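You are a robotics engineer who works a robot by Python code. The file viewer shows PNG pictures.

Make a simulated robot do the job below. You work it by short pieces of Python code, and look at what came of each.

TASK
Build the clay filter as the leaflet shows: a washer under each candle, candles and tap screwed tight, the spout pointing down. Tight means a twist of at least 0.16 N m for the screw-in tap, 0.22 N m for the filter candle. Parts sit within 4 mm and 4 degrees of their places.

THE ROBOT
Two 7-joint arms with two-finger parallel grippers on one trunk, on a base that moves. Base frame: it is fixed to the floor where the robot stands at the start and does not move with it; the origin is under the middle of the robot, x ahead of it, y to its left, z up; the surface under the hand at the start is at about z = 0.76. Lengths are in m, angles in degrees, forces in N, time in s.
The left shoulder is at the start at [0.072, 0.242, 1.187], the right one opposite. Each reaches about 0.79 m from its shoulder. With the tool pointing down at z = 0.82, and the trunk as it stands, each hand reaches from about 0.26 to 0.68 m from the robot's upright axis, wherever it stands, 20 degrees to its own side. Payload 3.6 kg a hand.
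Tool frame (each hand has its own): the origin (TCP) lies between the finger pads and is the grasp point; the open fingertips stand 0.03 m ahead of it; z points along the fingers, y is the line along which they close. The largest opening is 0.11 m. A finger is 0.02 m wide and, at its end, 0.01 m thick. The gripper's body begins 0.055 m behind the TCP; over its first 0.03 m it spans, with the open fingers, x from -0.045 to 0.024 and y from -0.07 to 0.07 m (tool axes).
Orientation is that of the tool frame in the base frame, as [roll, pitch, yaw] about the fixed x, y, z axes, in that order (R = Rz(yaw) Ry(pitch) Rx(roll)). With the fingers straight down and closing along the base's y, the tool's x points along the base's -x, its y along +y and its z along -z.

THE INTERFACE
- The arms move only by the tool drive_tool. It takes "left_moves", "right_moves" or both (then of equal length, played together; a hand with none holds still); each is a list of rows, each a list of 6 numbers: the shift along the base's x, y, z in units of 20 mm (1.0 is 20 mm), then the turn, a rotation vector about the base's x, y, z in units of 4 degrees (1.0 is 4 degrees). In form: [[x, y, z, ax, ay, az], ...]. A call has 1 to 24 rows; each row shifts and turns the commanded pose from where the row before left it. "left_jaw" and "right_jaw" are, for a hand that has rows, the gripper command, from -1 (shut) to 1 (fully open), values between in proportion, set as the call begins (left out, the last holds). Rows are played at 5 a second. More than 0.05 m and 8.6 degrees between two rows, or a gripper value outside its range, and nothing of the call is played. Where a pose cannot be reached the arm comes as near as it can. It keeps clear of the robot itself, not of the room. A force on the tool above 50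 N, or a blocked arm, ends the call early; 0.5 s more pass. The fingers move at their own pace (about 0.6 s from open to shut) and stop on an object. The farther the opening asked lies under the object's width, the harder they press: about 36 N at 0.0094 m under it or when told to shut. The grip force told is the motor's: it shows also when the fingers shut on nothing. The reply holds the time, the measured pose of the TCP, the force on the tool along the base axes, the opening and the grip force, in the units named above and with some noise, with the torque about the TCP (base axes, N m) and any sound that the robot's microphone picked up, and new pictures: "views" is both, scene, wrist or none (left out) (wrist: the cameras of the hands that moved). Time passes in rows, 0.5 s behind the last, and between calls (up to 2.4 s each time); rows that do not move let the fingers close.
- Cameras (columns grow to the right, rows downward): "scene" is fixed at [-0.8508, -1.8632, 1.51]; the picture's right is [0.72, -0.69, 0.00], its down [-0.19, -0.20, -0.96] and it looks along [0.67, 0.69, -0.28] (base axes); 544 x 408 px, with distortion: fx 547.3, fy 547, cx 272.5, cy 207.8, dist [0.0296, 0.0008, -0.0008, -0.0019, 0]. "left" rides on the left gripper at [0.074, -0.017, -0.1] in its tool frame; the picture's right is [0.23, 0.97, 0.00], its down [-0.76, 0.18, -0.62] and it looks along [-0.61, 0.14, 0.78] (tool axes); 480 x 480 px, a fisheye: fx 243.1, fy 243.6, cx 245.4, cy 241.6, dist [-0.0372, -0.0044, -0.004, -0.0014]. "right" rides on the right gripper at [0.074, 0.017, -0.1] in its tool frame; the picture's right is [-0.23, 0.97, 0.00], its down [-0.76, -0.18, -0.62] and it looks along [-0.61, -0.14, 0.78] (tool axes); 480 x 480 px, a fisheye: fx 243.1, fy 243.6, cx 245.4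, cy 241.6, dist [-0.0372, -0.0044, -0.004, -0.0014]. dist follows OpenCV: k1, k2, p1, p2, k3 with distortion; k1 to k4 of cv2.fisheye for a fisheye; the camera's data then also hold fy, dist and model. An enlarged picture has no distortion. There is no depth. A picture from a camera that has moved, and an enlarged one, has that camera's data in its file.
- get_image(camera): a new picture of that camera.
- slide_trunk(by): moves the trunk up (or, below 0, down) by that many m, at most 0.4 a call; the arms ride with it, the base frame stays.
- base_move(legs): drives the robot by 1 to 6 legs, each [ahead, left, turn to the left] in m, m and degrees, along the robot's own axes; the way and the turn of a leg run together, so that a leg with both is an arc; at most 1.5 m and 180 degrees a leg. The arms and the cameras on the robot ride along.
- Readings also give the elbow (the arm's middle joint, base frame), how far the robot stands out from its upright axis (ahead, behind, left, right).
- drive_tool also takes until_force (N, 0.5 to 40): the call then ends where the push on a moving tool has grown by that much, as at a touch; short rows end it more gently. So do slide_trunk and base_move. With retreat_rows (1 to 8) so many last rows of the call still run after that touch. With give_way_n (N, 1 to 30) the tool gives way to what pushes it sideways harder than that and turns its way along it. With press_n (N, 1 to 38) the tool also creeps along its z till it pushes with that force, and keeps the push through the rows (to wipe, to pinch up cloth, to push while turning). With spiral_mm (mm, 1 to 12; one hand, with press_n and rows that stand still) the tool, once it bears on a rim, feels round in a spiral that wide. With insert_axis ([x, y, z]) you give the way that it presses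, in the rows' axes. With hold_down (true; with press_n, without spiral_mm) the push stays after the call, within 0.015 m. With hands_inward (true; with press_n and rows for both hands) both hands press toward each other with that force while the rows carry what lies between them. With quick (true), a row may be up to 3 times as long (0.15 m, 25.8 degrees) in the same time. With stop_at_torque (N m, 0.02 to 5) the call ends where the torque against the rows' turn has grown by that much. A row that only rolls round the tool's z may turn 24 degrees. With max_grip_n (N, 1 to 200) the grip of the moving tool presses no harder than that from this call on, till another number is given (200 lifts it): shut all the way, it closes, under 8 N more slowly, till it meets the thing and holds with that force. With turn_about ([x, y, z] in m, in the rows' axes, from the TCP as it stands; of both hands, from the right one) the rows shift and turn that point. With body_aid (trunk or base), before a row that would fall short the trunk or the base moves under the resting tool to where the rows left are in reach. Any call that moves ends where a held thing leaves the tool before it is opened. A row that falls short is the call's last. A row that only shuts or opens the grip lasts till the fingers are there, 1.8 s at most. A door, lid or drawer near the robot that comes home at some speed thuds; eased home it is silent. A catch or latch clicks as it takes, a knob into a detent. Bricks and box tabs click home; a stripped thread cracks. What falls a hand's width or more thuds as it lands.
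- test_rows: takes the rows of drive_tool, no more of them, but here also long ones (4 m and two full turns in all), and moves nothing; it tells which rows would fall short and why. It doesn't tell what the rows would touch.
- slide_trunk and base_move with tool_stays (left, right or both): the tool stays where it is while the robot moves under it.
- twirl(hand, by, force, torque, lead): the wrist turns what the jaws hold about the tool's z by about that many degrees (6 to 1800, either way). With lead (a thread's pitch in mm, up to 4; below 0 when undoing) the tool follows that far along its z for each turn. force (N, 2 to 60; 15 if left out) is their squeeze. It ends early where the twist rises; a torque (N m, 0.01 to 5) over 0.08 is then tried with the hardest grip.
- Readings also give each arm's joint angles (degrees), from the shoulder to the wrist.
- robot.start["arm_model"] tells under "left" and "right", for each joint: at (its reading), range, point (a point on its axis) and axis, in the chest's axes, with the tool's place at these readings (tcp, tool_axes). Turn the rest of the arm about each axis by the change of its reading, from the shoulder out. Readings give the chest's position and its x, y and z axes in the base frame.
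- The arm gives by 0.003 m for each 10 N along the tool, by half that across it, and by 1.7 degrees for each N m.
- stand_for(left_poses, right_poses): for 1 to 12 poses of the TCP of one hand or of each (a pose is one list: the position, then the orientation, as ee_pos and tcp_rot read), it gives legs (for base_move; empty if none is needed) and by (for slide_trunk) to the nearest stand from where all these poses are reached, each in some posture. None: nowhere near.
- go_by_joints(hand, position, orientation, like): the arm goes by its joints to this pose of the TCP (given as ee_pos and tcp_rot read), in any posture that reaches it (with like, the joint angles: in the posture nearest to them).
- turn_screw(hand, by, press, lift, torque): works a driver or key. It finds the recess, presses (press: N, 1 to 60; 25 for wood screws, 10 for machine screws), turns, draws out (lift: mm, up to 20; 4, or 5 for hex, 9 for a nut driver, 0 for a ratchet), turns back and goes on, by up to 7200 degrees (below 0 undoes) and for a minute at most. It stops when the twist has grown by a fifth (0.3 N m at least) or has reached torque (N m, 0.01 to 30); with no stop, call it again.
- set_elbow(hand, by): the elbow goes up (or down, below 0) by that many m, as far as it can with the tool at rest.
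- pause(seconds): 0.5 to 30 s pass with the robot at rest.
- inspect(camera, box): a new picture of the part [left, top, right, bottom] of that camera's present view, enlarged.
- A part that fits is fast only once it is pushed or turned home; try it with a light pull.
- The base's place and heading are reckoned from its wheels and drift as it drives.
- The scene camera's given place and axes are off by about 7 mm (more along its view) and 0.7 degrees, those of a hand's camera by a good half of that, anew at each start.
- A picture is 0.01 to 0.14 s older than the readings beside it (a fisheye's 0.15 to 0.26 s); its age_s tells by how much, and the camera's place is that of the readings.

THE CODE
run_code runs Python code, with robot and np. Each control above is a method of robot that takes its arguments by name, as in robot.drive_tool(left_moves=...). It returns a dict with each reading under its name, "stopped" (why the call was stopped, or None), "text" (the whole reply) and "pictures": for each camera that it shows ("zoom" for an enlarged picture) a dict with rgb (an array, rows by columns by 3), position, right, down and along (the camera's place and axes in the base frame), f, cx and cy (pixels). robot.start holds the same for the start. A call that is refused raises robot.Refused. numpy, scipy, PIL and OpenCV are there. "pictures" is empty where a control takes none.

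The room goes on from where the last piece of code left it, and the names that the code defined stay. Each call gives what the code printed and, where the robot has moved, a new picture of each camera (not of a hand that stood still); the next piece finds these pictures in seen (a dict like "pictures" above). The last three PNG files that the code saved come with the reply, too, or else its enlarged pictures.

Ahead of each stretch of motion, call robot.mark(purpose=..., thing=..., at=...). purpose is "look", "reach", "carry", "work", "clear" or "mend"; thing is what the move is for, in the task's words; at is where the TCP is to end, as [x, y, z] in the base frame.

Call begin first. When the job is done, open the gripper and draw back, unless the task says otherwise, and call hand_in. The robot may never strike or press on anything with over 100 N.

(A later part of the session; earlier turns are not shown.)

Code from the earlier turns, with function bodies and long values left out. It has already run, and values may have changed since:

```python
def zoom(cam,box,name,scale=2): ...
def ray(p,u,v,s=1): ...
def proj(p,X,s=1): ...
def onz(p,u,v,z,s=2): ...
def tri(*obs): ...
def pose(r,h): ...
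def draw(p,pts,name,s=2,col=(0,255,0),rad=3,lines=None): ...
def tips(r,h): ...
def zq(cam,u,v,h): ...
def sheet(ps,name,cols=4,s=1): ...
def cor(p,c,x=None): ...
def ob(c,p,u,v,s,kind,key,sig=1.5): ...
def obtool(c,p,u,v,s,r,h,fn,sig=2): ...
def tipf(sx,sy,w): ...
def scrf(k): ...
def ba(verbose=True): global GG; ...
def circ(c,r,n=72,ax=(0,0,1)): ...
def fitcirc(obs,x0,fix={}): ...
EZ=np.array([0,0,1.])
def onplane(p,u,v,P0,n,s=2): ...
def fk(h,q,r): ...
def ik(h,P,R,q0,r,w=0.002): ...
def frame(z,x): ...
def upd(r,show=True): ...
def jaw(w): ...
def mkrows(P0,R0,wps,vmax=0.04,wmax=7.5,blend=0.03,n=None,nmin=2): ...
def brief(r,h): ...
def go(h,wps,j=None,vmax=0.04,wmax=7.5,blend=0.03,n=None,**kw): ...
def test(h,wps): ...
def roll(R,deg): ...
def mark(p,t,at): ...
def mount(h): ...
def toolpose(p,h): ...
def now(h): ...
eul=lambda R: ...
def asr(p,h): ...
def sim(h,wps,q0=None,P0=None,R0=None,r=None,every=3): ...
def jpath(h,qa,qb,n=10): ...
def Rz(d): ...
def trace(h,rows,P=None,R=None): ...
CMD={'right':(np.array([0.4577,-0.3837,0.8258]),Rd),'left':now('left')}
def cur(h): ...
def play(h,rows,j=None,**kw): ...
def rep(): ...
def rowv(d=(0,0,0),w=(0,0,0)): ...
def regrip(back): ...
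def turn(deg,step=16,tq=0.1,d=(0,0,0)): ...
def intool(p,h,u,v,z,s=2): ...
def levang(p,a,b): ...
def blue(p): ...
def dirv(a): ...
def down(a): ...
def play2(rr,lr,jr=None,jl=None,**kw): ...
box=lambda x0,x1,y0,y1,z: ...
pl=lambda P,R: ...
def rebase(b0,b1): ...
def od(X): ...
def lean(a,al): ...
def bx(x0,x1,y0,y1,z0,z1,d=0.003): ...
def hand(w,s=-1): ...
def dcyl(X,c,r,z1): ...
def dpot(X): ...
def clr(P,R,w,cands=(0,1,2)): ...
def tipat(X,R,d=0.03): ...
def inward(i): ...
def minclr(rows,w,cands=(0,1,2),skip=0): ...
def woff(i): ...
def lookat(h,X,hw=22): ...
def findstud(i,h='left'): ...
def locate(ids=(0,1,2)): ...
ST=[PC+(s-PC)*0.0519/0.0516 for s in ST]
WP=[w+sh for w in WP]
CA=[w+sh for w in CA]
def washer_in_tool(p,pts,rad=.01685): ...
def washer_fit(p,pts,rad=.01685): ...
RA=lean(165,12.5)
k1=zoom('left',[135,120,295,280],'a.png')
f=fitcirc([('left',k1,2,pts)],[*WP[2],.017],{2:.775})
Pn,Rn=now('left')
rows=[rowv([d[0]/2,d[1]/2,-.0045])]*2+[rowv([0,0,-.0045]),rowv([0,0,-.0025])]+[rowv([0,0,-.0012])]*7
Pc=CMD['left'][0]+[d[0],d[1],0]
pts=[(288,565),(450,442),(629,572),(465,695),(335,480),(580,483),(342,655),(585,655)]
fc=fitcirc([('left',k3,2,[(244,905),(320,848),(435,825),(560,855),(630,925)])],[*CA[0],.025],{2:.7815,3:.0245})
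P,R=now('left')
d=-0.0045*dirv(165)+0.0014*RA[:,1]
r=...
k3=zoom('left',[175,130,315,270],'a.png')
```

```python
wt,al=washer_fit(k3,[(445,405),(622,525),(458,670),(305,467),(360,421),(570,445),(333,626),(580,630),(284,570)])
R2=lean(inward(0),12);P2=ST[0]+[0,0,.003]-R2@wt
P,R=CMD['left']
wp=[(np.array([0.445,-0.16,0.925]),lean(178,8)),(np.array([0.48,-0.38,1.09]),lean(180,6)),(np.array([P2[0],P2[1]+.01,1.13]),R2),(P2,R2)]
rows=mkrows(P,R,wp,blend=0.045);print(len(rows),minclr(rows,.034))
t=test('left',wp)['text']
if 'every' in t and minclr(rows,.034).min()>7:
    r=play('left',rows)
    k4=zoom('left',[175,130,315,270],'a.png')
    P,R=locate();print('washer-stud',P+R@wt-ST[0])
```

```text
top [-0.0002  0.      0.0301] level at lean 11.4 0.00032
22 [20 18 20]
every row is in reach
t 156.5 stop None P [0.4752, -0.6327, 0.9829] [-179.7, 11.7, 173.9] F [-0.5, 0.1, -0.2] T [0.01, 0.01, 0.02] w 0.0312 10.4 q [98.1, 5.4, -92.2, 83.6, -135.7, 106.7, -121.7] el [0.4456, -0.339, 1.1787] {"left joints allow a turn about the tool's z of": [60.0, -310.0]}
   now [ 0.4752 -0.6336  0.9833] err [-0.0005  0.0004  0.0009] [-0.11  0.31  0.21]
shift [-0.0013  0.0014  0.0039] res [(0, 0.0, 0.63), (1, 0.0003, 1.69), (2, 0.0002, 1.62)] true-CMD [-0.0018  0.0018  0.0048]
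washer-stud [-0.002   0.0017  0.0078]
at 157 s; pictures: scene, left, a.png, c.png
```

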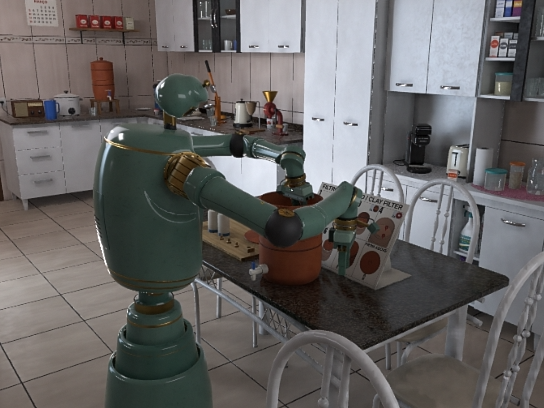

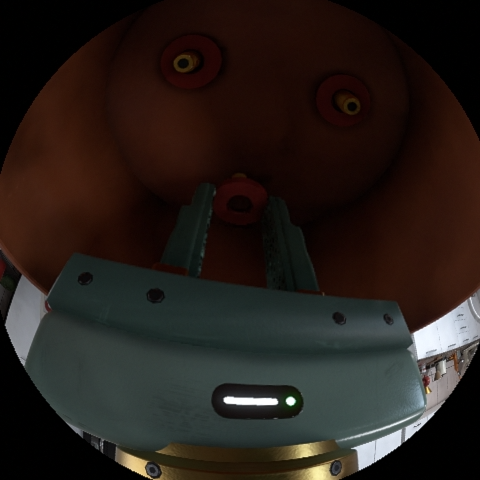

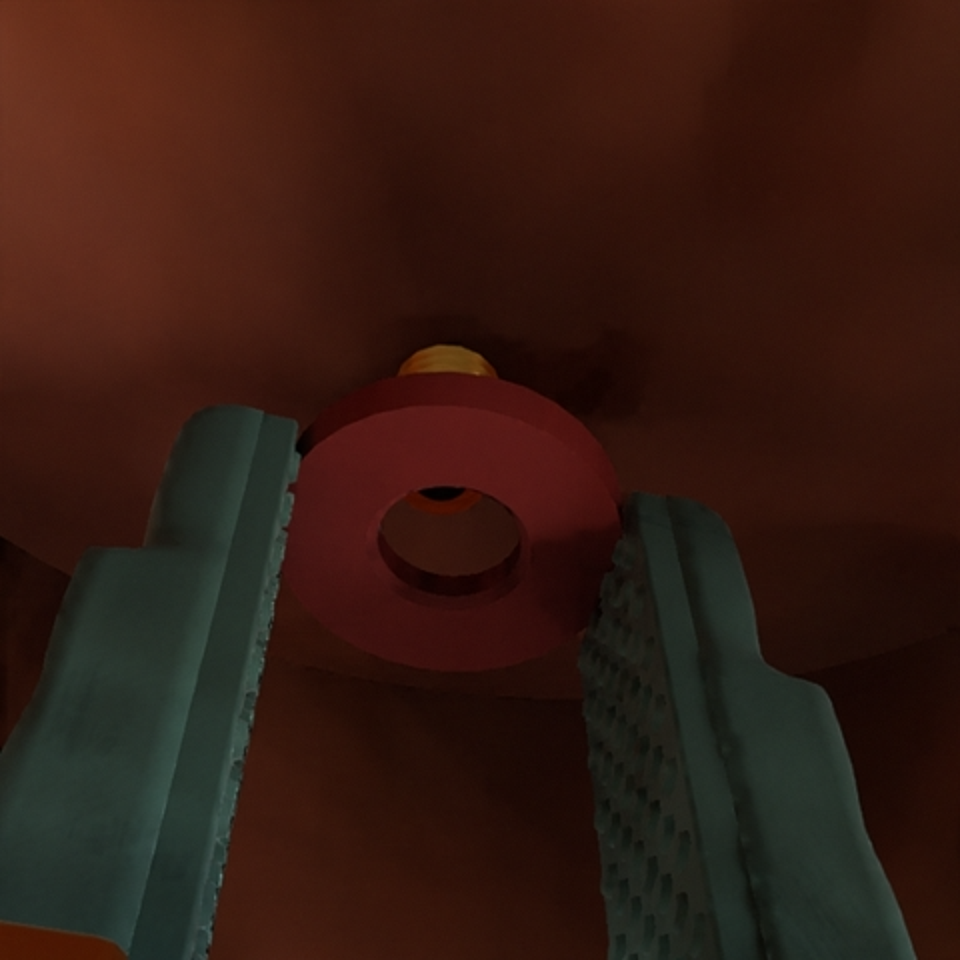

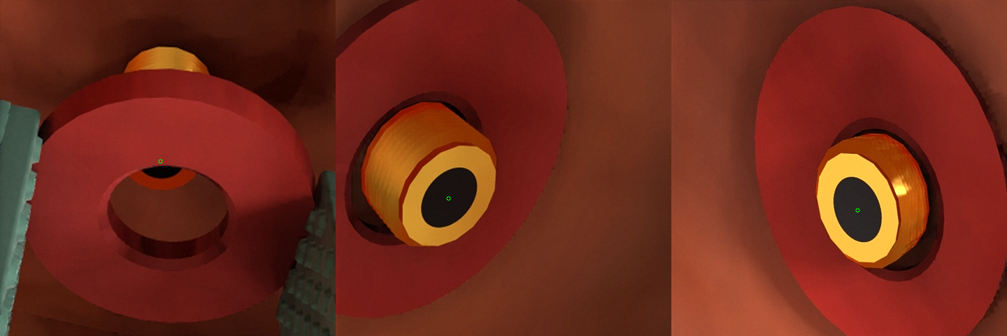

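```python
r=play('left',[rowv([.0017,-.0014,-.0035]),rowv([0,0,-.0025])])
P,R=locate();d=P+R@wt-ST[0];print('washer-stud',d)
Pc=CMD['left'][0]-0.7*np.array([d[0],d[1],0])
r=play('left',[rowv([-.7*d[0],-.7*d[1],-.001])]+[rowv([0,0,-(d[2]+.0095)/5])]*5,until_force=4)
if r['stopped']: CMD['left']=(np.array([*Pc[:2],r['left_ee_pos'][2]]),R2)
P,R=locate();d=P+R@wt-ST[0];print('washer-stud',d)
k4=zoom('left',[175,130,315,270],'b.png')
if d[2]<-0.007 and np.linalg.norm(d[:2])<.002:
    mark('clear','washer',[0.47,-0.63,1.12])
    r=play('left',[rowv()],j=jaw(0.046))
k5=zoom('left',[195,160,285,250],'a.png')
```

```text
t 157.2 stop None P [0.4774, -0.6356, 0.9774] [-179.7, 11.7, 173.8] F [0.3, 0.1, -0.2] T [0.02, -0.02, 0.02] w 0.0312 11.1 q [97.4, 4.9, -92.5, 82.6, -136.0, 105.9, -121.8] el [0.4473, -0.3439, 1.177] {"left joints allow a turn about the tool's z of": [60.0, -310.0]}
   now [ 0.4773 -0.6357  0.9764] err [-0.     -0.0003  0.0001] [-0.03  0.34  0.09]
shift [-0.0021  0.0012  0.0042] res [(0, 0.0001, 1.65), (1, 0.0002, 1.67), (2, 0.0002, 1.64)] true-CMD [-0.0021  0.0009  0.0043]
washer-stud [-0.0006 -0.0005  0.0013]
t 158.9 stop None P [0.477, -0.6358, 0.9637] [-179.7, 11.7, 173.8] F [-0.5, -0.9, -0.3] T [0.02, 0.03, 0.0] w 0.0312 10.6 q [96.1, 4.9, -93.1, 82.3, -136.5, 104.5, -121.1] el [0.4441, -0.3411, 1.169] {"left joints allow a turn about the tool's z of": [60.0, -310.0]}
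   now [ 0.4772 -0.635   0.9638] err [-0.0006 -0.0001 -0.0008] [-0.15  0.34  0.15]
shift [-0.0007  0.0016  0.0031] res [(0, 0.0001, 1.55), (1, 0.0002, 1.66), (2, 0.0001, 1.63)] true-CMD [-0.0012  0.0015  0.0023]
washer-stud [ 0.0007  0.0004 -0.0125]
t 159.5 stop None P [0.4769, -0.6358, 0.9645] [-179.7, 11.6, 173.8] F [0.3, -0.2, 0.1] T [0.0, 0.04, 0.02] w 0.0457 0.0 q [96.2, 5.0, -93.1, 82.5, -136.5, 104.6, -121.1] el [0.4468, -0.3417, 1.1706] {'left_mean force': [0.29, -0.11, -0.37], 'right_mean force': [-0.07, 0.33, 0.3], "left joints allow a turn about the tool's z of": [60.0, -310.0]}
   now [ 0.4771 -0.6349  0.9645] err [-0.0008  0.0001 -0.0001] [-0.08  0.33  0.12]
at 160 s; pictures: scene, left, c.png, b.png, a.png
```

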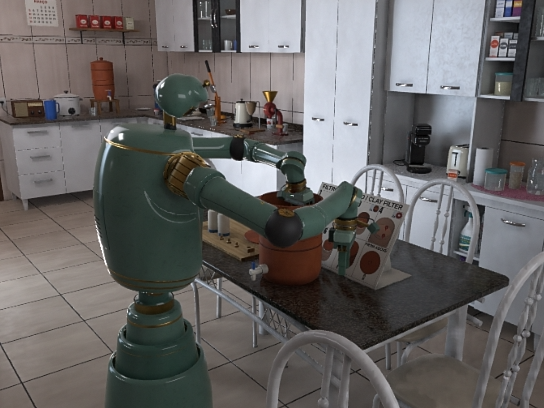

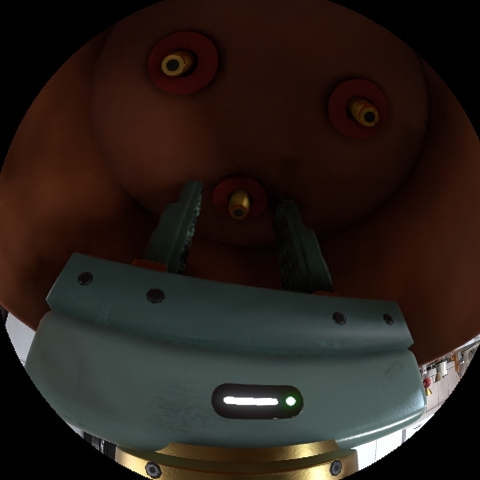

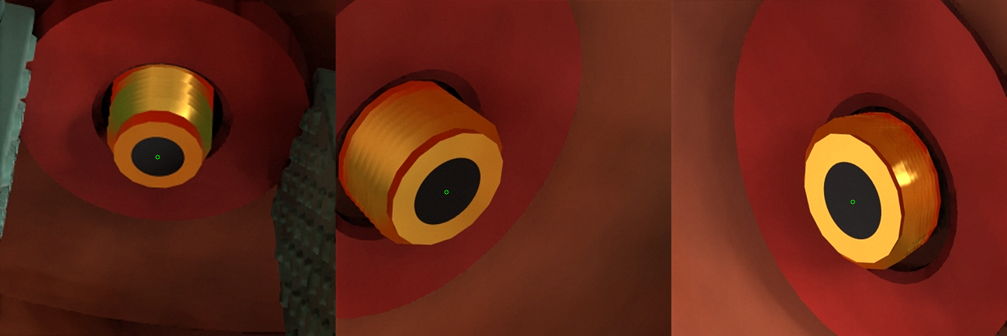

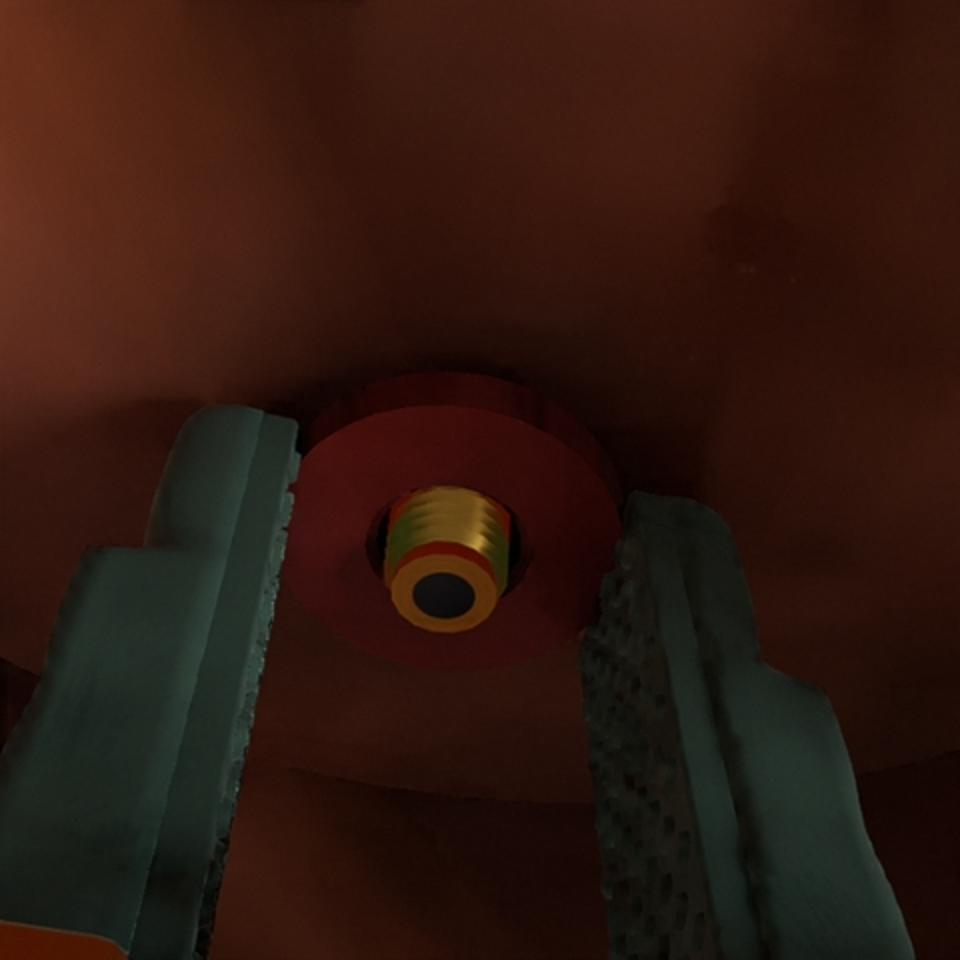

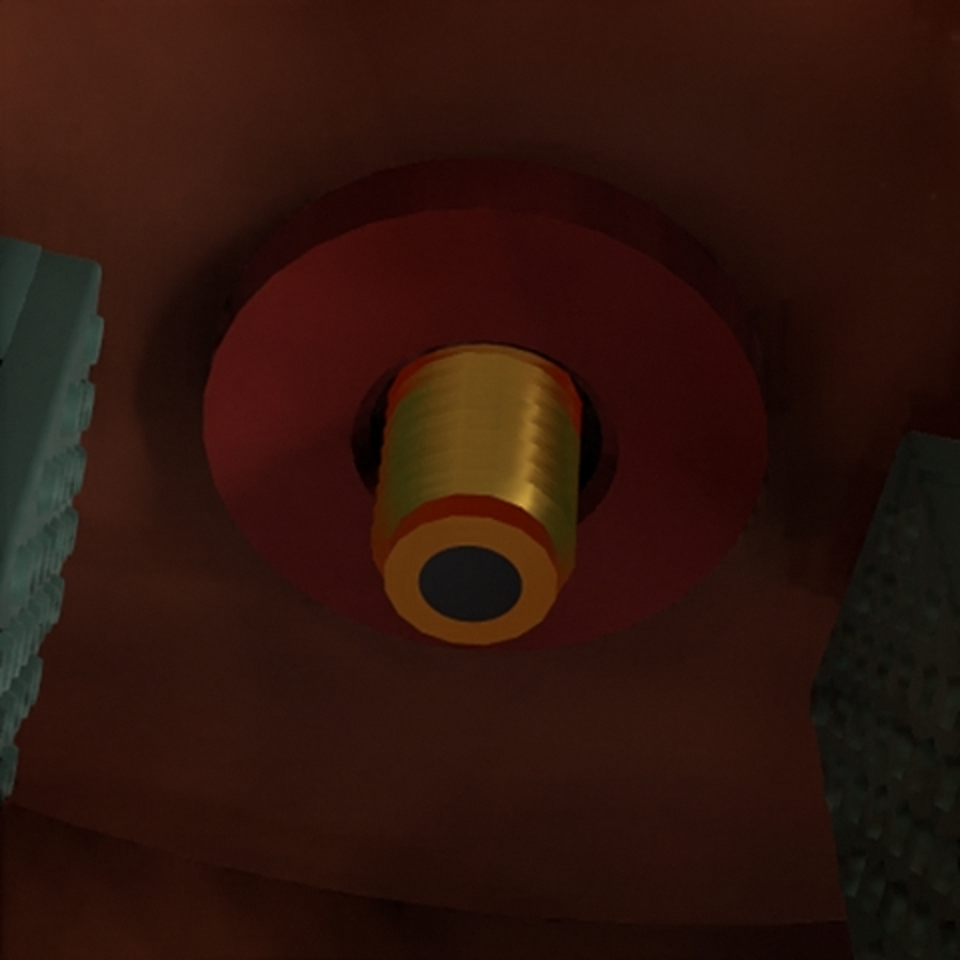

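```python
CA[0]=np.array([0.5115,-0.161,.864]);CA[1]=CA[1]+[.003,-.0005,0];CA[2]=CA[2]+[.003,-.0005,0]
RC=down(270)
P,R=CMD['left']
PC0=np.array([*CA[0][:2],0.915])
wp=[(np.array([P[0]-.005,P[1]+.003,1.12]),lean(174,9)),(np.array([0.49,-0.42,1.10]),lean(215,4)),(PC0+[0,0,.06],RC),(PC0,RC)]
rows=mkrows(P,R,wp,blend=0.05);print(len(rows),minclr(rows,.072))
t=test('left',wp+[(PC0-[0,0,.07],RC)])['text']
if 'every' in t and minclr(rows,.072).min()>7:
    mark('reach','filter candle',PC0-[0,0,.07])
    r=play('left',rows,j=jaw(0.072),max_grip_n=200)
    m1=zoom('left',[165,100,325,260],'a.png');draw(cor(m1,'left'),None,'a.png',lines=[circ([*CA[0][:2],.864],.021),circ([*CA[0][:2],.770],.025)])
```

```text
21 [21 98 18]
every row is in reach
t 164.1 stop None P [0.5125, -0.1623, 0.9157] [-180.0, -0.1, -89.9] F [-0.5, -0.1, -0.3] T [0.02, 0.0, 0.02] w 0.072 0.0 q [77.1, 84.0, -82.1, 114.0, -125.7, 94.1, -67.9] el [0.3084, 0.0374, 1.166] {"left joints allow a turn about the tool's z of": [100.0, -240.0]}
   now [ 0.511  -0.1629  0.9162] err [-0.0005 -0.0019  0.0012] [-0.04  0.06  0.2 ]
at 164 s; pictures: scene, left, a.png
```

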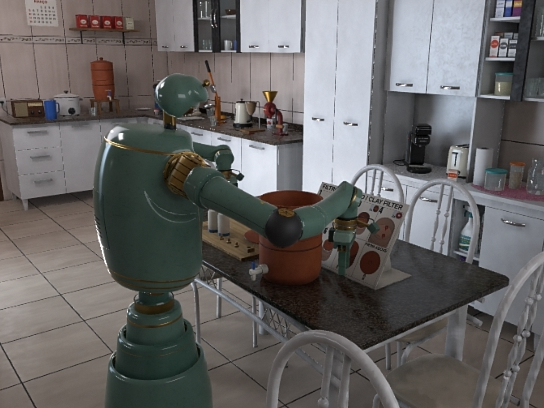

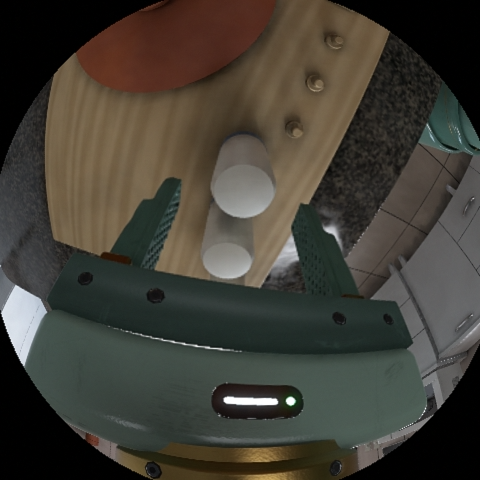

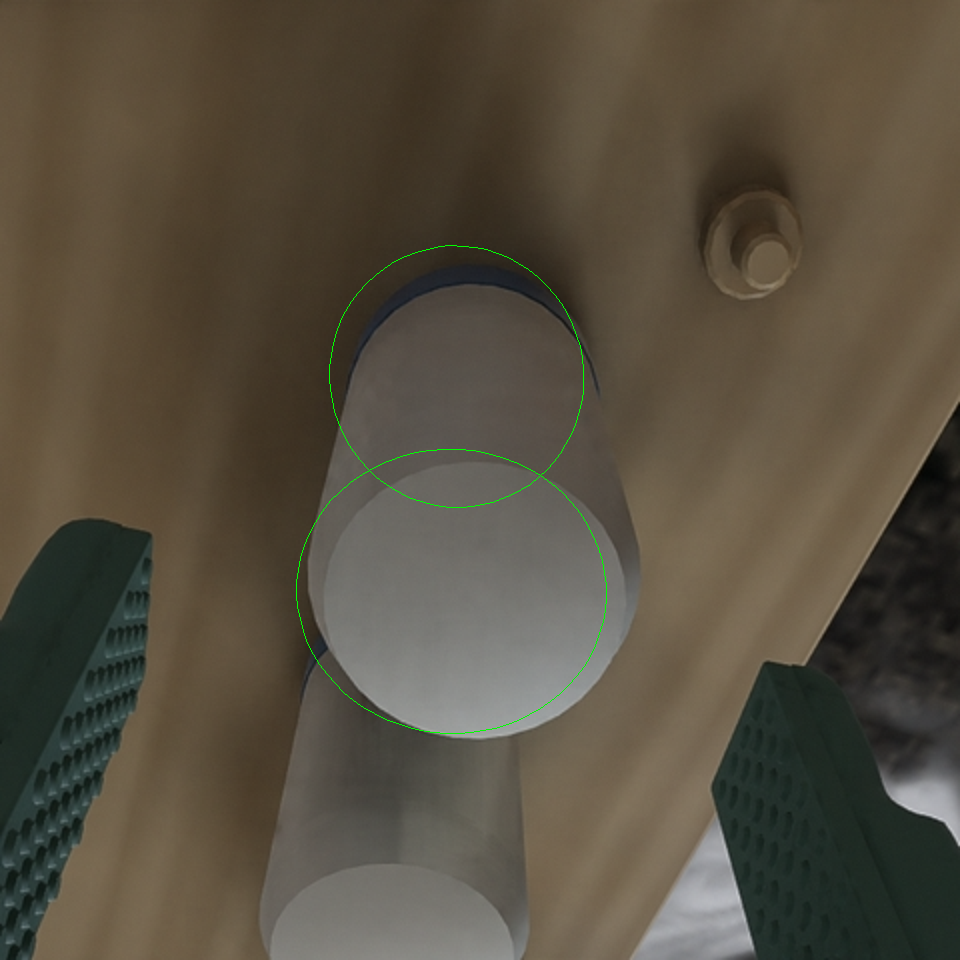

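```python
ft=fitcirc([('left',m1,2,[(323,598),(474,461),(626,602),(475,739),(368,500),(582,502)])],[*CA[0],.021],{2:.864});print(ft)
fb=fitcirc([('left',m1,2,[(350,365),(400,287),(475,264),(550,291),(597,372)])],[*CA[0],.025],{2:.770});print(fb)
print(fitcirc([('left',m1,2,[(271,945),(390,863),(514,950),(305,888),(480,893)])],[*CA[1],.021],{2:.864,3:ft[0][3]}))
Pn,Rn=now('left');d=np.array([*((ft[0][:2]+fb[0][:2])/2),.845])-Pn;print(d)
r=go('left',[(CMD['left'][0]+[d[0],d[1],-.015],RC),(CMD['left'][0]+d,RC)],vmax=.025)
m2=zoom('left',[165,110,325,270],'b.png')
if not r['stopped']:
    r=play('left',[rowv()],j=-1,max_grip_n=30)
    Pk,Rk=now('left');Pk_r=np.array(r['left_ee_pos'])
m3=zoom('left',[165,110,325,270],'a.png')
```

```text
(array([ 0.5082, -0.1605,  0.864 ,  0.0207]), 0.0001)
(array([ 0.5077, -0.1588,  0.77  ,  0.0249]), 0.0)
(array([ 0.5072, -0.0942,  0.864 ,  0.0207]), 0.0001)
[-0.003   0.0033 -0.0712]
t 165.4 stop None P [0.5109, -0.1571, 0.8444] [-180.0, -0.1, -89.9] F [0.7, 0.0, -0.7] T [0.03, 0.03, 0.02] w 0.072 0.1 q [68.8, 81.0, -85.6, 109.0, -126.0, 80.5, -62.8] el [0.3155, 0.0306, 1.1471] {"left joints allow a turn about the tool's z of": [110.0, -230.0]}
   now [ 0.5099 -0.1558  0.844 ] err [0.0015 0.002  0.0001] [-0.17 -0.01  0.21]
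t 166.6 stop None P [0.5107, -0.1574, 0.8446] [-180.0, -0.2, -89.9] F [1.3, -0.3, 0.7] T [-0.03, -0.04, 0.0] w 0.0468 28.6 q [68.7, 81.0, -85.5, 109.1, -125.9, 80.4, -62.8] el [0.3155, 0.0306, 1.1471] {'left_mean force': [-0.08, 0.01, 0.45], 'right_mean force': [-0.05, 0.11, -0.02], "left joints allow a turn about the tool's z of": [110.0, -230.0]}
   now [ 0.5098 -0.1561  0.8441] err [0.0013 0.0016 0.0003] [-0.22 -0.06  0.18]
at 167 s; pictures: scene, left, b.png, a.png
```

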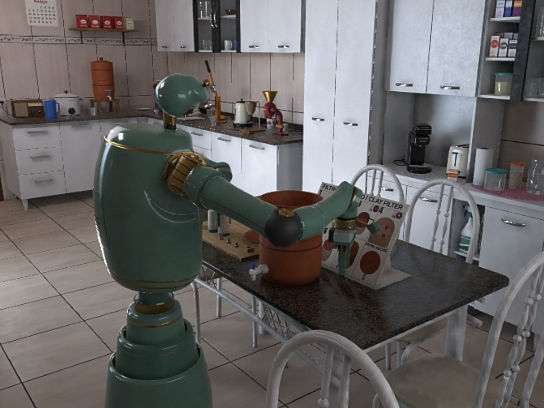

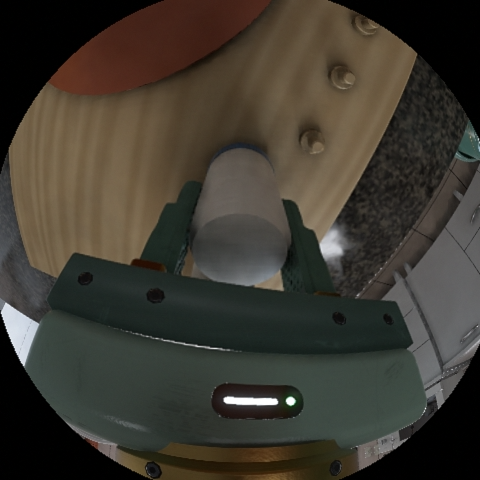

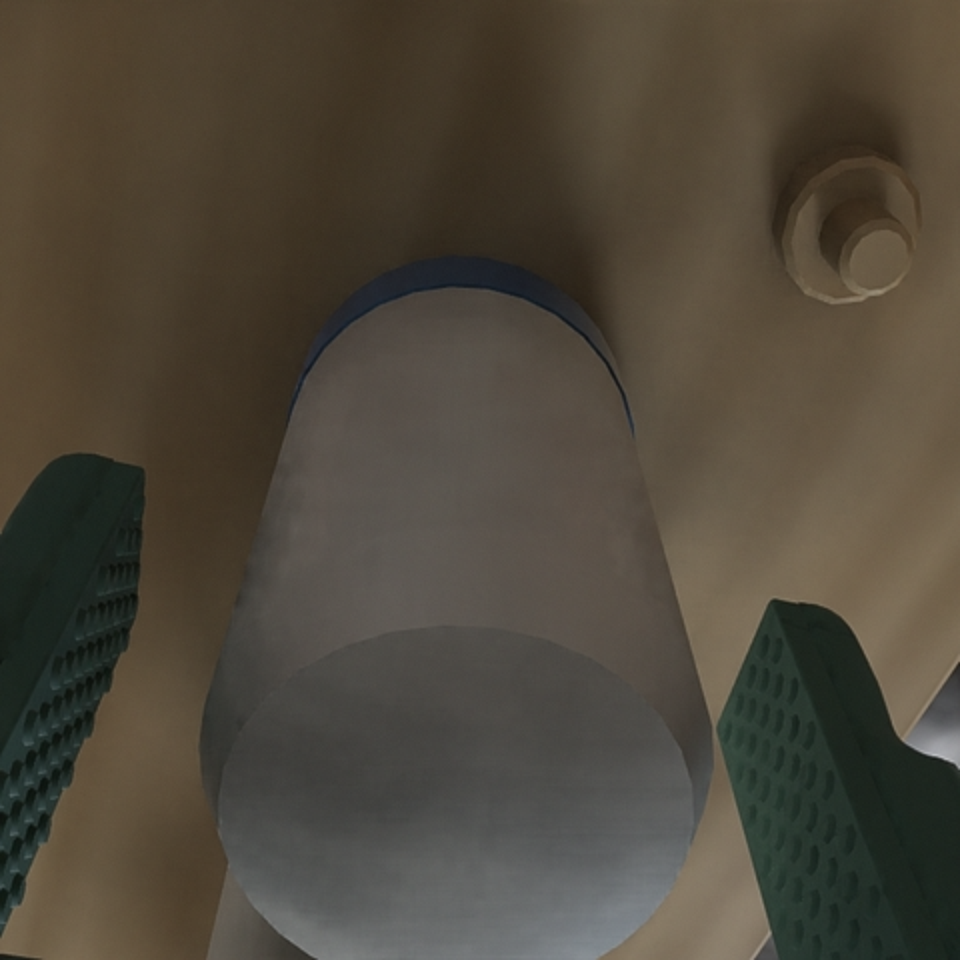

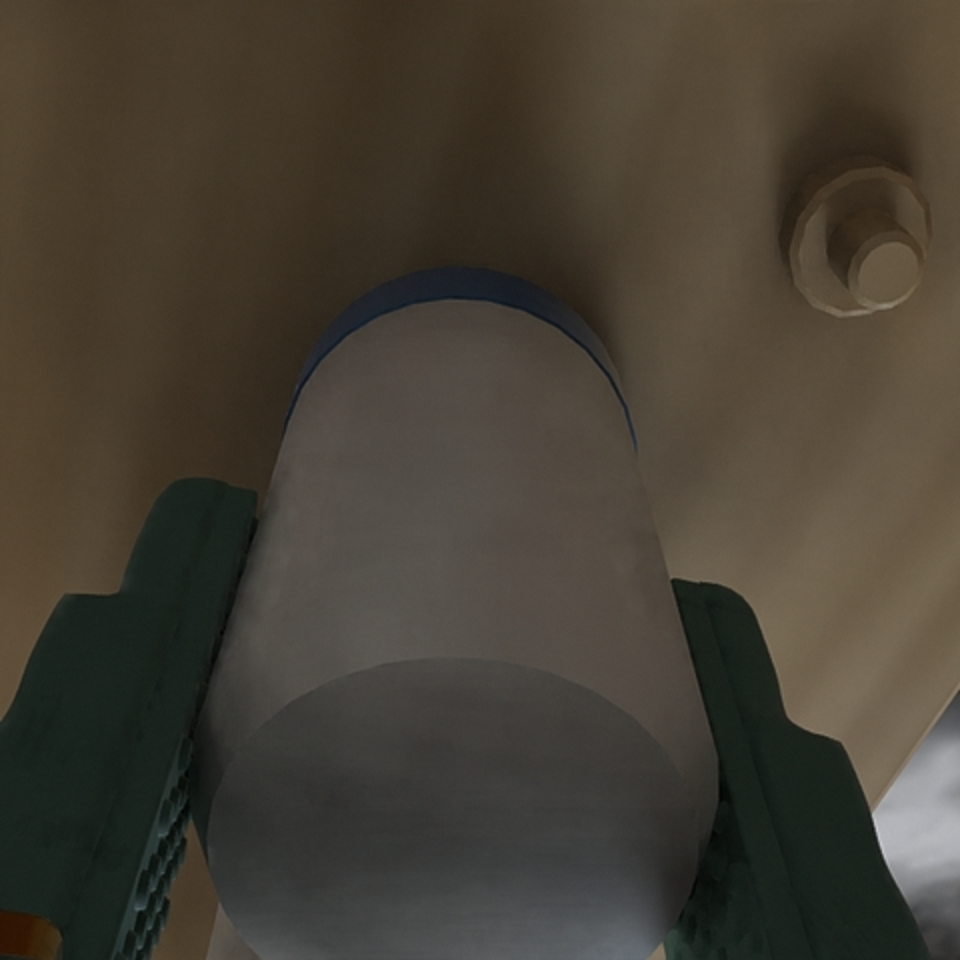

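```python
def candle_fit(p,top,bot):
    P,R=toolpose(p,'left')
    ft=fitcirc([('left',p,2,top)],[*P[:2],.864,.021],{3:.0207});fb=fitcirc([('left',p,2,bot)],[*P[:2],.77,.025],{2:ft[0][2]-.094,3:.025})
    a=R.T@(ft[0][:3]-P);b=R.T@(fb[0][:3]-P);print(ft,fb,'top',a,'bottom',b);return b
ct=candle_fit(m3,[(208,850),(452,657),(700,850),(260,735),(650,738),(250,947),(665,940)],[(300,385),(350,303),(460,266),(570,308),(622,395)])
ST_r=[np.array([0.4822,-0.636,.944]),np.array([0.4099,-0.5819,.944]),np.array([0.3992,-0.6714,.944])]
def carry_candle(i,a,h=0.007):
    R2=down(a);P2=ST_r[i]+[0,0,h]-R2@ct
    P,R=CMD['left'];a0=np.degrees(np.arctan2(R[1,0],R[0,0]))%360
    wp=[(P+[0,-.003,.115],down(a0+.1*(a-a0))),(np.array([0.47,-0.39,1.15]),down(a0+.6*(a-a0))),(np.array([P2[0],P2[1],1.17]),R2),(P2,R2)]
    rows=mkrows(P,R,wp,blend=0.05)
    cyl=np.vstack([circ([0,0,z],.025,36) for z in np.linspace(0,.075,6)])
    cc=min(dpot(P_+cyl@R_.T) for P_,R_ in trace('left',rows));m=minclr(rows,.047,())
    print(len(rows),m,cc)
    t=test('left',wp)['text']
    if 'every' in t and m.min()>7 and cc>.012:
        mark('carry','filter candle',P2-[0,0,h+.01])
        return play('left',rows+[rowv()])
r=carry_candle(2,414)
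m4=zoom('left',[165,110,325,270],'a.png')
P,R=locate((0,1));print('candle-stud',P+R@ct-ST[2])
```

```text
(array([ 0.5102, -0.1592,  0.8631,  0.0207]), 0.0002) (array([ 0.5101, -0.1577,  0.7691,  0.025 ]), 0.0007) top [ 0.0031 -0.0005 -0.019 ] bottom [ 0.0012 -0.0002  0.075 ]
26 [9000   46   26] 0.022049014789651464
every row is in reach
t 172.8 stop None P [0.3997, -0.6718, 1.0264] [-179.9, 0.2, 54.2] F [0.0, -0.3, -1.6] T [0.01, -0.02, 0.01] w 0.0468 28.2 q [95.4, -4.3, -79.7, 77.7, -138.2, 123.7, 111.9] el [0.4239, -0.3864, 1.1703] {"left joints allow a turn about the tool's z of": [290.0, -70.0]}
   now [ 0.3999 -0.672   1.0261] err [0.0012 0.0005 0.0001] [0.01 0.23 0.13]
shift [0.0012 0.0005 0.0029] res [(0, 0.0003, 1.45), (1, 0.0002, 1.65)] true-CMD [0.0024 0.001  0.003 ]
candle-stud [0.0013 0.0005 0.0091]
at 173 s; pictures: scene, left, a.png, c.png
```

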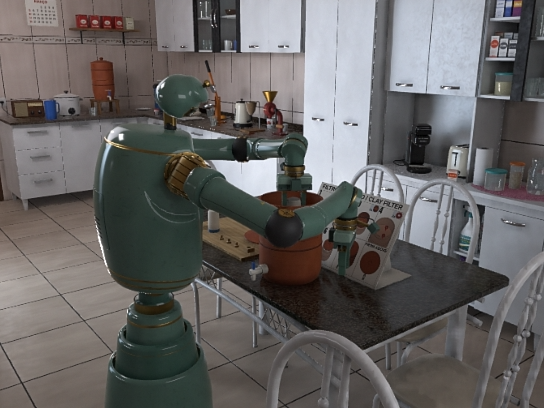

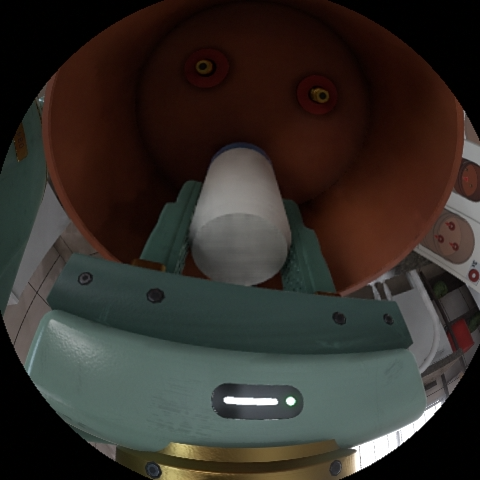

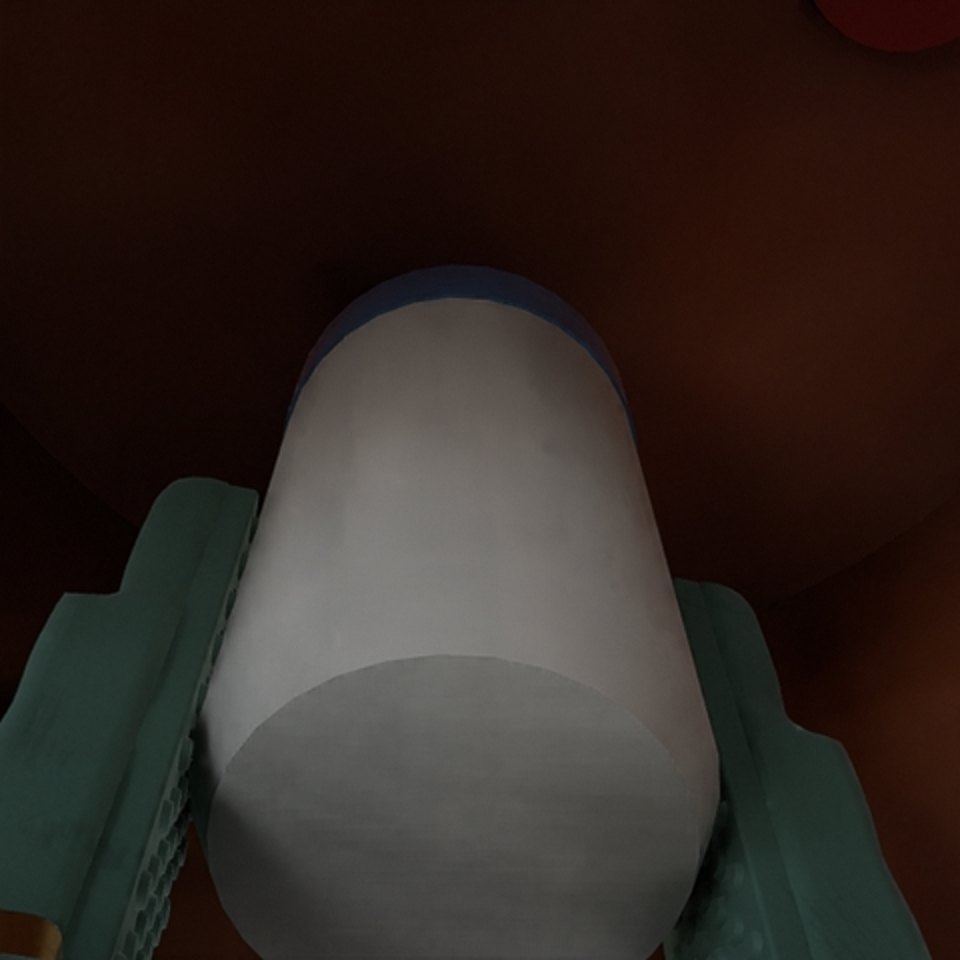

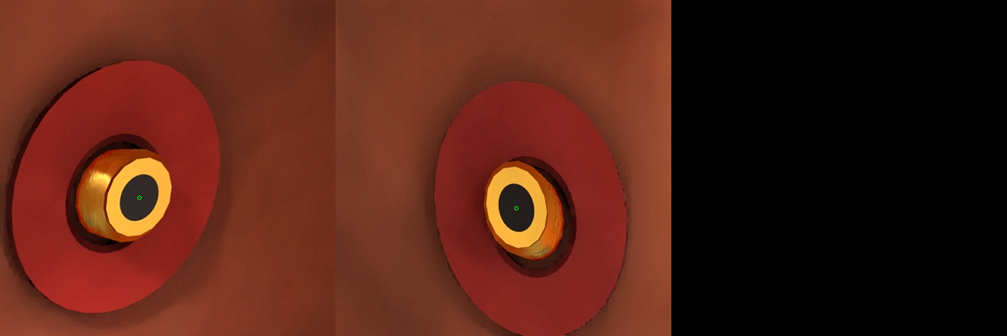

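```python
P,R=locate((0,1));d=P+R@ct-ST[2];print('candle-stud',d)
Pc=CMD['left'][0]+[-.0012,-.0007,0]
r=play('left',[rowv([-.0012,-.0007,-.002])]+[rowv([0,0,-.002])]*9,until_force=4)
P,R=locate((0,1));d=P+R@ct-ST[2];print('candle-stud',d)
```

```text
shift [0.0012 0.0005 0.0029] res [(0, 0.0003, 1.46), (1, 0.0002, 1.65)] true-CMD [0.0024 0.001  0.003 ]
candle-stud [0.0013 0.0005 0.0091]
t 175.1 stop stopped in row 9 (left hand): the force on the tool changed by as much as was asked; the commanded pose now lies on the row's line, as far along as the tool got P [0.398, -0.6733, 1.0111] [-179.9, 0.1, 54.1] F [0.5, -0.5, -1.8] T [0.01, 0.08, -0.04] w 0.0468 28.4 q [93.5, -4.5, -80.4, 78.1, -139.0, 122.3, 113.0] el [0.4249, -0.3873, 1.1585] {"left joints allow a turn about the tool's z of": [290.0, -70.0], 'stopped in row 9 (left hand)': "the force on the tool changed by as much as was asked; the commanded pose now lies on the row's line, as far along as the tool got"}
   now [ 0.3961 -0.6741  1.0113] err [-0.0014 -0.0008  0.0052] [-0.02  0.25 -0.  ]
   (command reset)
shift [0.0023 0.0011 0.0021] res [(0, 0.0003, 1.44), (1, 0.0002, 1.65)] true-CMD [0.0023 0.0011 0.0021]
candle-stud [-0.0013 -0.001  -0.0066]
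at 175 s; pictures: scene, left, c.png
```

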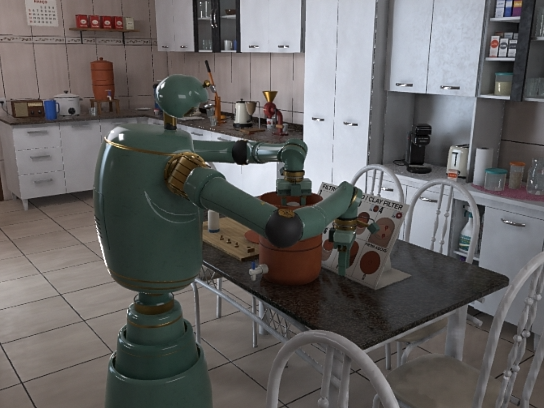

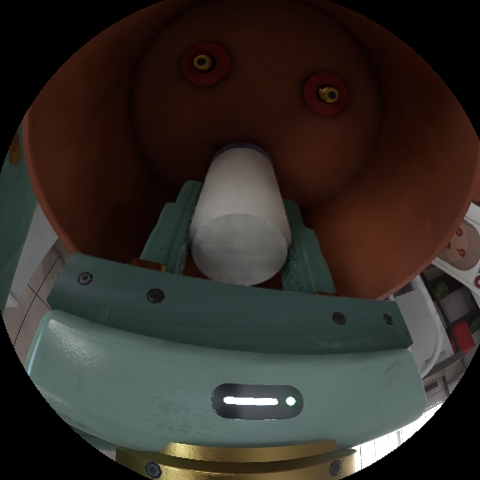

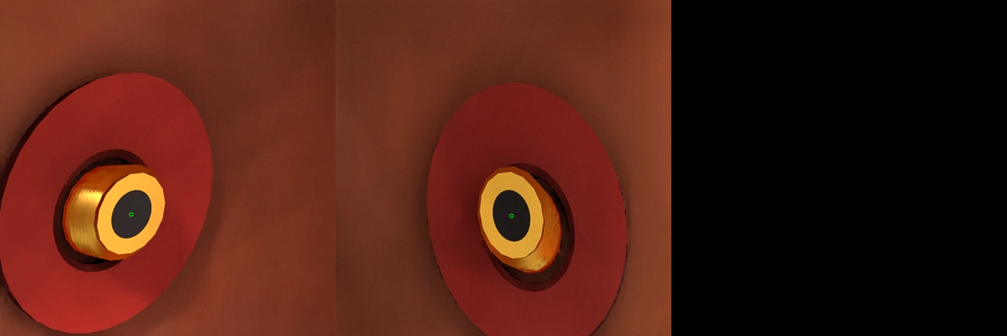

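```python
def yawx(R): return np.degrees(np.arctan2(R[1,0],R[0,0]))
def cturn(deg,step=16,tq=0.1,about=None,press=3):
    n=int(np.ceil((deg-7)/step));kw={}
    if about is not None: kw['turn_about']=[float(a) for a in about]
    return play('left',[rowv(w=-EZ*7)]+[rowv(w=-EZ*(deg-7)/n)]*n,press_n=press,stop_at_torque=tq,**kw)
mark('work','filter candle',[0.398,-0.673,1.007])
P,R=now('left')
r=cturn(275,about=0.002*R[:,0]);print(r['text'])
```

```text
t 179.1 stop None P [0.4015, -0.6743, 1.0088] [-179.8, 0.1, 139.1] F [4.5, -1.6, -0.8] T [0.01, 0.02, 0.05] w 0.0468 28.4 q [112.8, -5.0, -104.7, 78.0, -100.1, 92.7, -149.8] el [0.4171, -0.3886, 1.2552] {"left joints allow a turn about the tool's z of": [20.0, -340.0]}
   now [ 0.4012 -0.6732  1.0091] err [ 0.0051  0.0009 -0.0021] [ 0.08 -0.04  0.06]
   (command reset)
t: 179.1
left_ee_pos: [0.4015, -0.6743, 1.0088]
left_tcp_rot: [-179.8, 0.1, 139.1]
left_wrist_force: [4.5, -1.6, -0.8]
left_torque: [0.01, 0.02, 0.05]
left_grip_width: 0.0468
left_gripper_force: 28.4
left_joint angles: [112.8, -5.0, -104.7, 78.0, -100.1, 92.7, -149.8]
left_elbow: [0.4171, -0.3886, 1.2552]
right_ee_pos: [0.3274, -0.9501, 0.9291]
right_tcp_rot: [179.8, 0.0, -59.9]
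right_wrist_force: [0.0, 1.2, 0.6]
right_torque: [-0.02, 0.0, -0.01]
right_grip_width: 0.0494
right_gripper_force: 0.0
right_joint angles: [64.6, 62.0, -56.7, 100.3, 114.6, -117.1, -67.2]
right_elbow: [0.0412, -0.9875, 1.1004]
left joints allow a turn about the tool's z of: [20.0, -340.0]
trunk travel left (down, up): [-0.299, 0.464]
robot x, y, heading: [0.0013, -0.4393, -19.6]
stands out: [0.546, 0.325, 0.3, 0.58]
chest position: [0.0537, -0.4569, 1.1856]
chest axes: [[0.9318, -0.3309, -0.1493], [0.3347, 0.9423, 0.0], [0.1407, -0.05, 0.9888]]
at 179 s; pictures: scene, left
```

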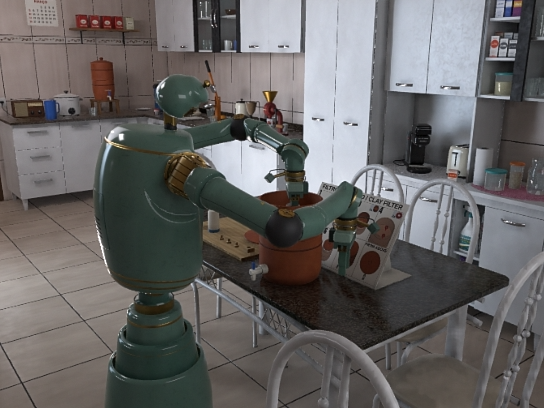

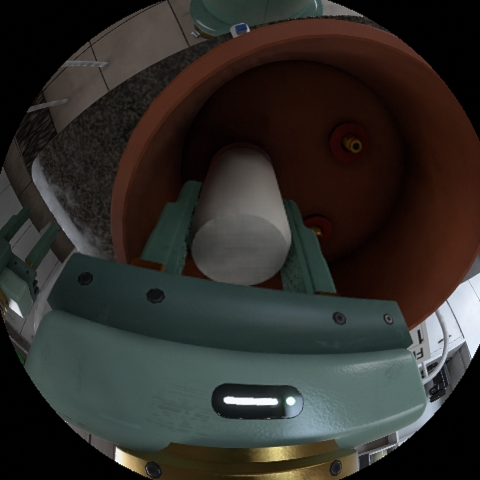

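```python
def rewind(deg,d=(0,0,0)):
    n=int(np.ceil((deg-8)/23.5))
    r=play('left',[rowv(),rowv(d,EZ*8)]+[rowv(w=EZ*(deg-8)/n)]*n,j=jaw(0.058))
    if not r['stopped']: r=play('left',[rowv()],j=-1,max_grip_n=200)
    return r
P,R=now('left')
r=rewind(310,0.002*R[:,0]+[.0007,-.0002,0])
m4=zoom('left',[165,110,325,270],'a.png')
if not r['stopped'] and np.linalg.norm(r['left_mean force'])<7:
    r=cturn(310,step=15,press=2)
```

```text
t 183.3 stop None P [0.3988, -0.6735, 1.0091] [-179.7, 0.0, 89.4] F [0.0, 0.5, 0.1] T [0.01, -0.01, 0.01] w 0.0578 0.0 q [95.3, -4.0, -83.1, 78.0, -134.4, 118.5, 150.4] el [0.4247, -0.3844, 1.1699] {"left joints allow a turn about the tool's z of": [330.0, -30.0]}
   now [ 0.3982 -0.6748  1.0087] err [-0.0022 -0.0027 -0.0005] [0.17 0.24 0.28]
t 184.2 stop None P [0.3989, -0.6735, 1.0095] [-179.7, 0.0, 89.2] F [0.2, -1.3, 1.4] T [-0.01, -0.02, -0.03] w 0.047 36.1 q [95.4, -4.0, -83.2, 77.9, -134.2, 118.4, 150.2] el [0.4252, -0.3836, 1.1731] {'left_mean force': [0.3, -0.46, 0.79], 'right_mean force': [0.04, 0.01, -0.12], "left joints allow a turn about the tool's z of": [330.0, -30.0]}
   now [ 0.3973 -0.6723  1.0103] err [-0.0031 -0.0001  0.0012] [0.23 0.13 0.16]
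t 189.1 stop None P [0.4005, -0.6737, 1.0079] [-179.7, 0.2, 139.0] F [3.7, -4.3, 1.2] T [0.03, 0.17, 0.03] w 0.047 36.1 q [113.8, -5.3, -106.5, 78.1, -97.6, 90.6, -149.4] el [0.4145, -0.3894, 1.2559] {"left joints allow a turn about the tool's z of": [20.0, -330.0]}
   now [ 0.4008 -0.6735  1.0076] err [ 0.0004 -0.0013 -0.0016] [-0.14  0.13 -0.16]
   (command reset)
at 189 s; pictures: scene, a.png
```

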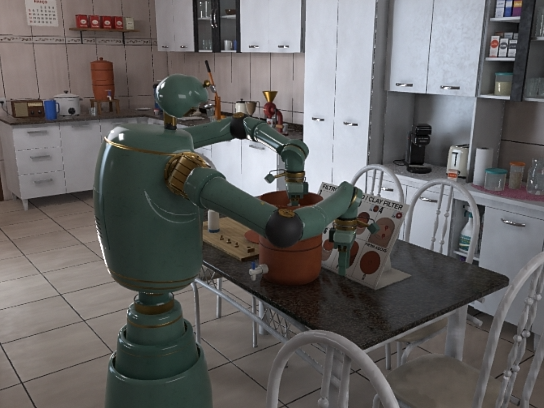

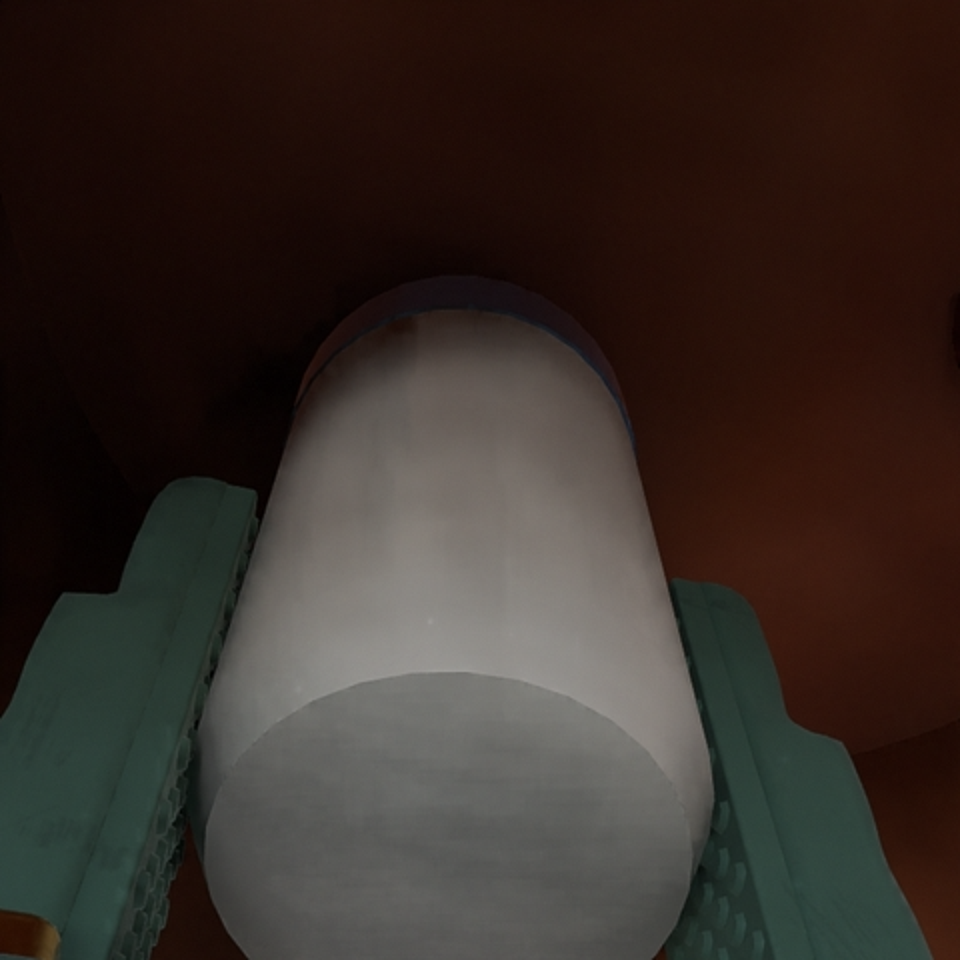

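```python
r=rewind(310,[.0003,-.0003,0])
if not r['stopped'] and np.linalg.norm(r['left_mean force'])<7:
    r=cturn(235,step=10,press=2)
    if not r['stopped']: r=cturn(75,step=10,press=2)
```

```text
t 193.1 stop None P [0.4002, -0.6728, 1.0085] [-179.9, -0.1, 89.4] F [-0.1, 0.1, -1.0] T [0.02, 0.01, -0.02] w 0.0582 0.0 q [100.2, -3.6, -89.4, 77.9, -124.3, 110.7, 154.6] el [0.4261, -0.3849, 1.1931] {"left joints allow a turn about the tool's z of": [330.0, -20.0]}
   now [ 0.3993 -0.6724  1.0078] err [-0.0018  0.0013  0.0002] [ 0.2  -0.12  0.53]
t 193.9 stop None P [0.3998, -0.6732, 1.0073] [-179.9, -0.1, 89.0] F [-0.9, 0.8, 2.2] T [0.0, 0.01, -0.03] w 0.0474 36.0 q [100.2, -3.6, -89.5, 77.8, -124.1, 110.6, 154.2] el [0.4261, -0.3849, 1.1931] {'left_mean force': [-0.9, 0.19, 1.24], 'right_mean force': [-0.1, 0.04, -0.06], "left joints allow a turn about the tool's z of": [330.0, -20.0]}
   now [ 0.3987 -0.6736  1.0089] err [-0.0024  0.0001  0.0013] [ 0.17 -0.22  0.06]
t 199.2 stop None P [0.4001, -0.6714, 1.0071] [-179.9, -0.1, -145.9] F [-1.3, 1.2, 1.4] T [-0.01, 0.0, 0.06] w 0.0474 35.8 q [112.9, -5.1, -105.5, 78.2, -99.4, 91.8, -74.4] el [0.4168, -0.3895, 1.254] {"left joints allow a turn about the tool's z of": [90.0, -270.0]}
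   now [ 0.3988 -0.6711  1.0061] err [-0.0023  0.0027 -0.0015] [0.07 0.25 0.18]
   (command reset)
t 201.3 stop None P [0.4001, -0.6716, 1.0067] [-180.0, 0.0, 138.9] F [-0.3, 1.1, 2.0] T [0.05, 0.07, -0.04] w 0.0474 36.9 q [114.6, -5.8, -107.8, 77.9, -95.8, 89.5, -149.4] el [0.4129, -0.3918, 1.2607] {"left joints allow a turn about the tool's z of": [20.0, -340.0]}
   now [ 0.3982 -0.6731  1.0063] err [-0.0006 -0.002   0.0002] [ 0.02  0.07 -0.3 ]
   (command reset)
at 201 s; pictures: scene
```

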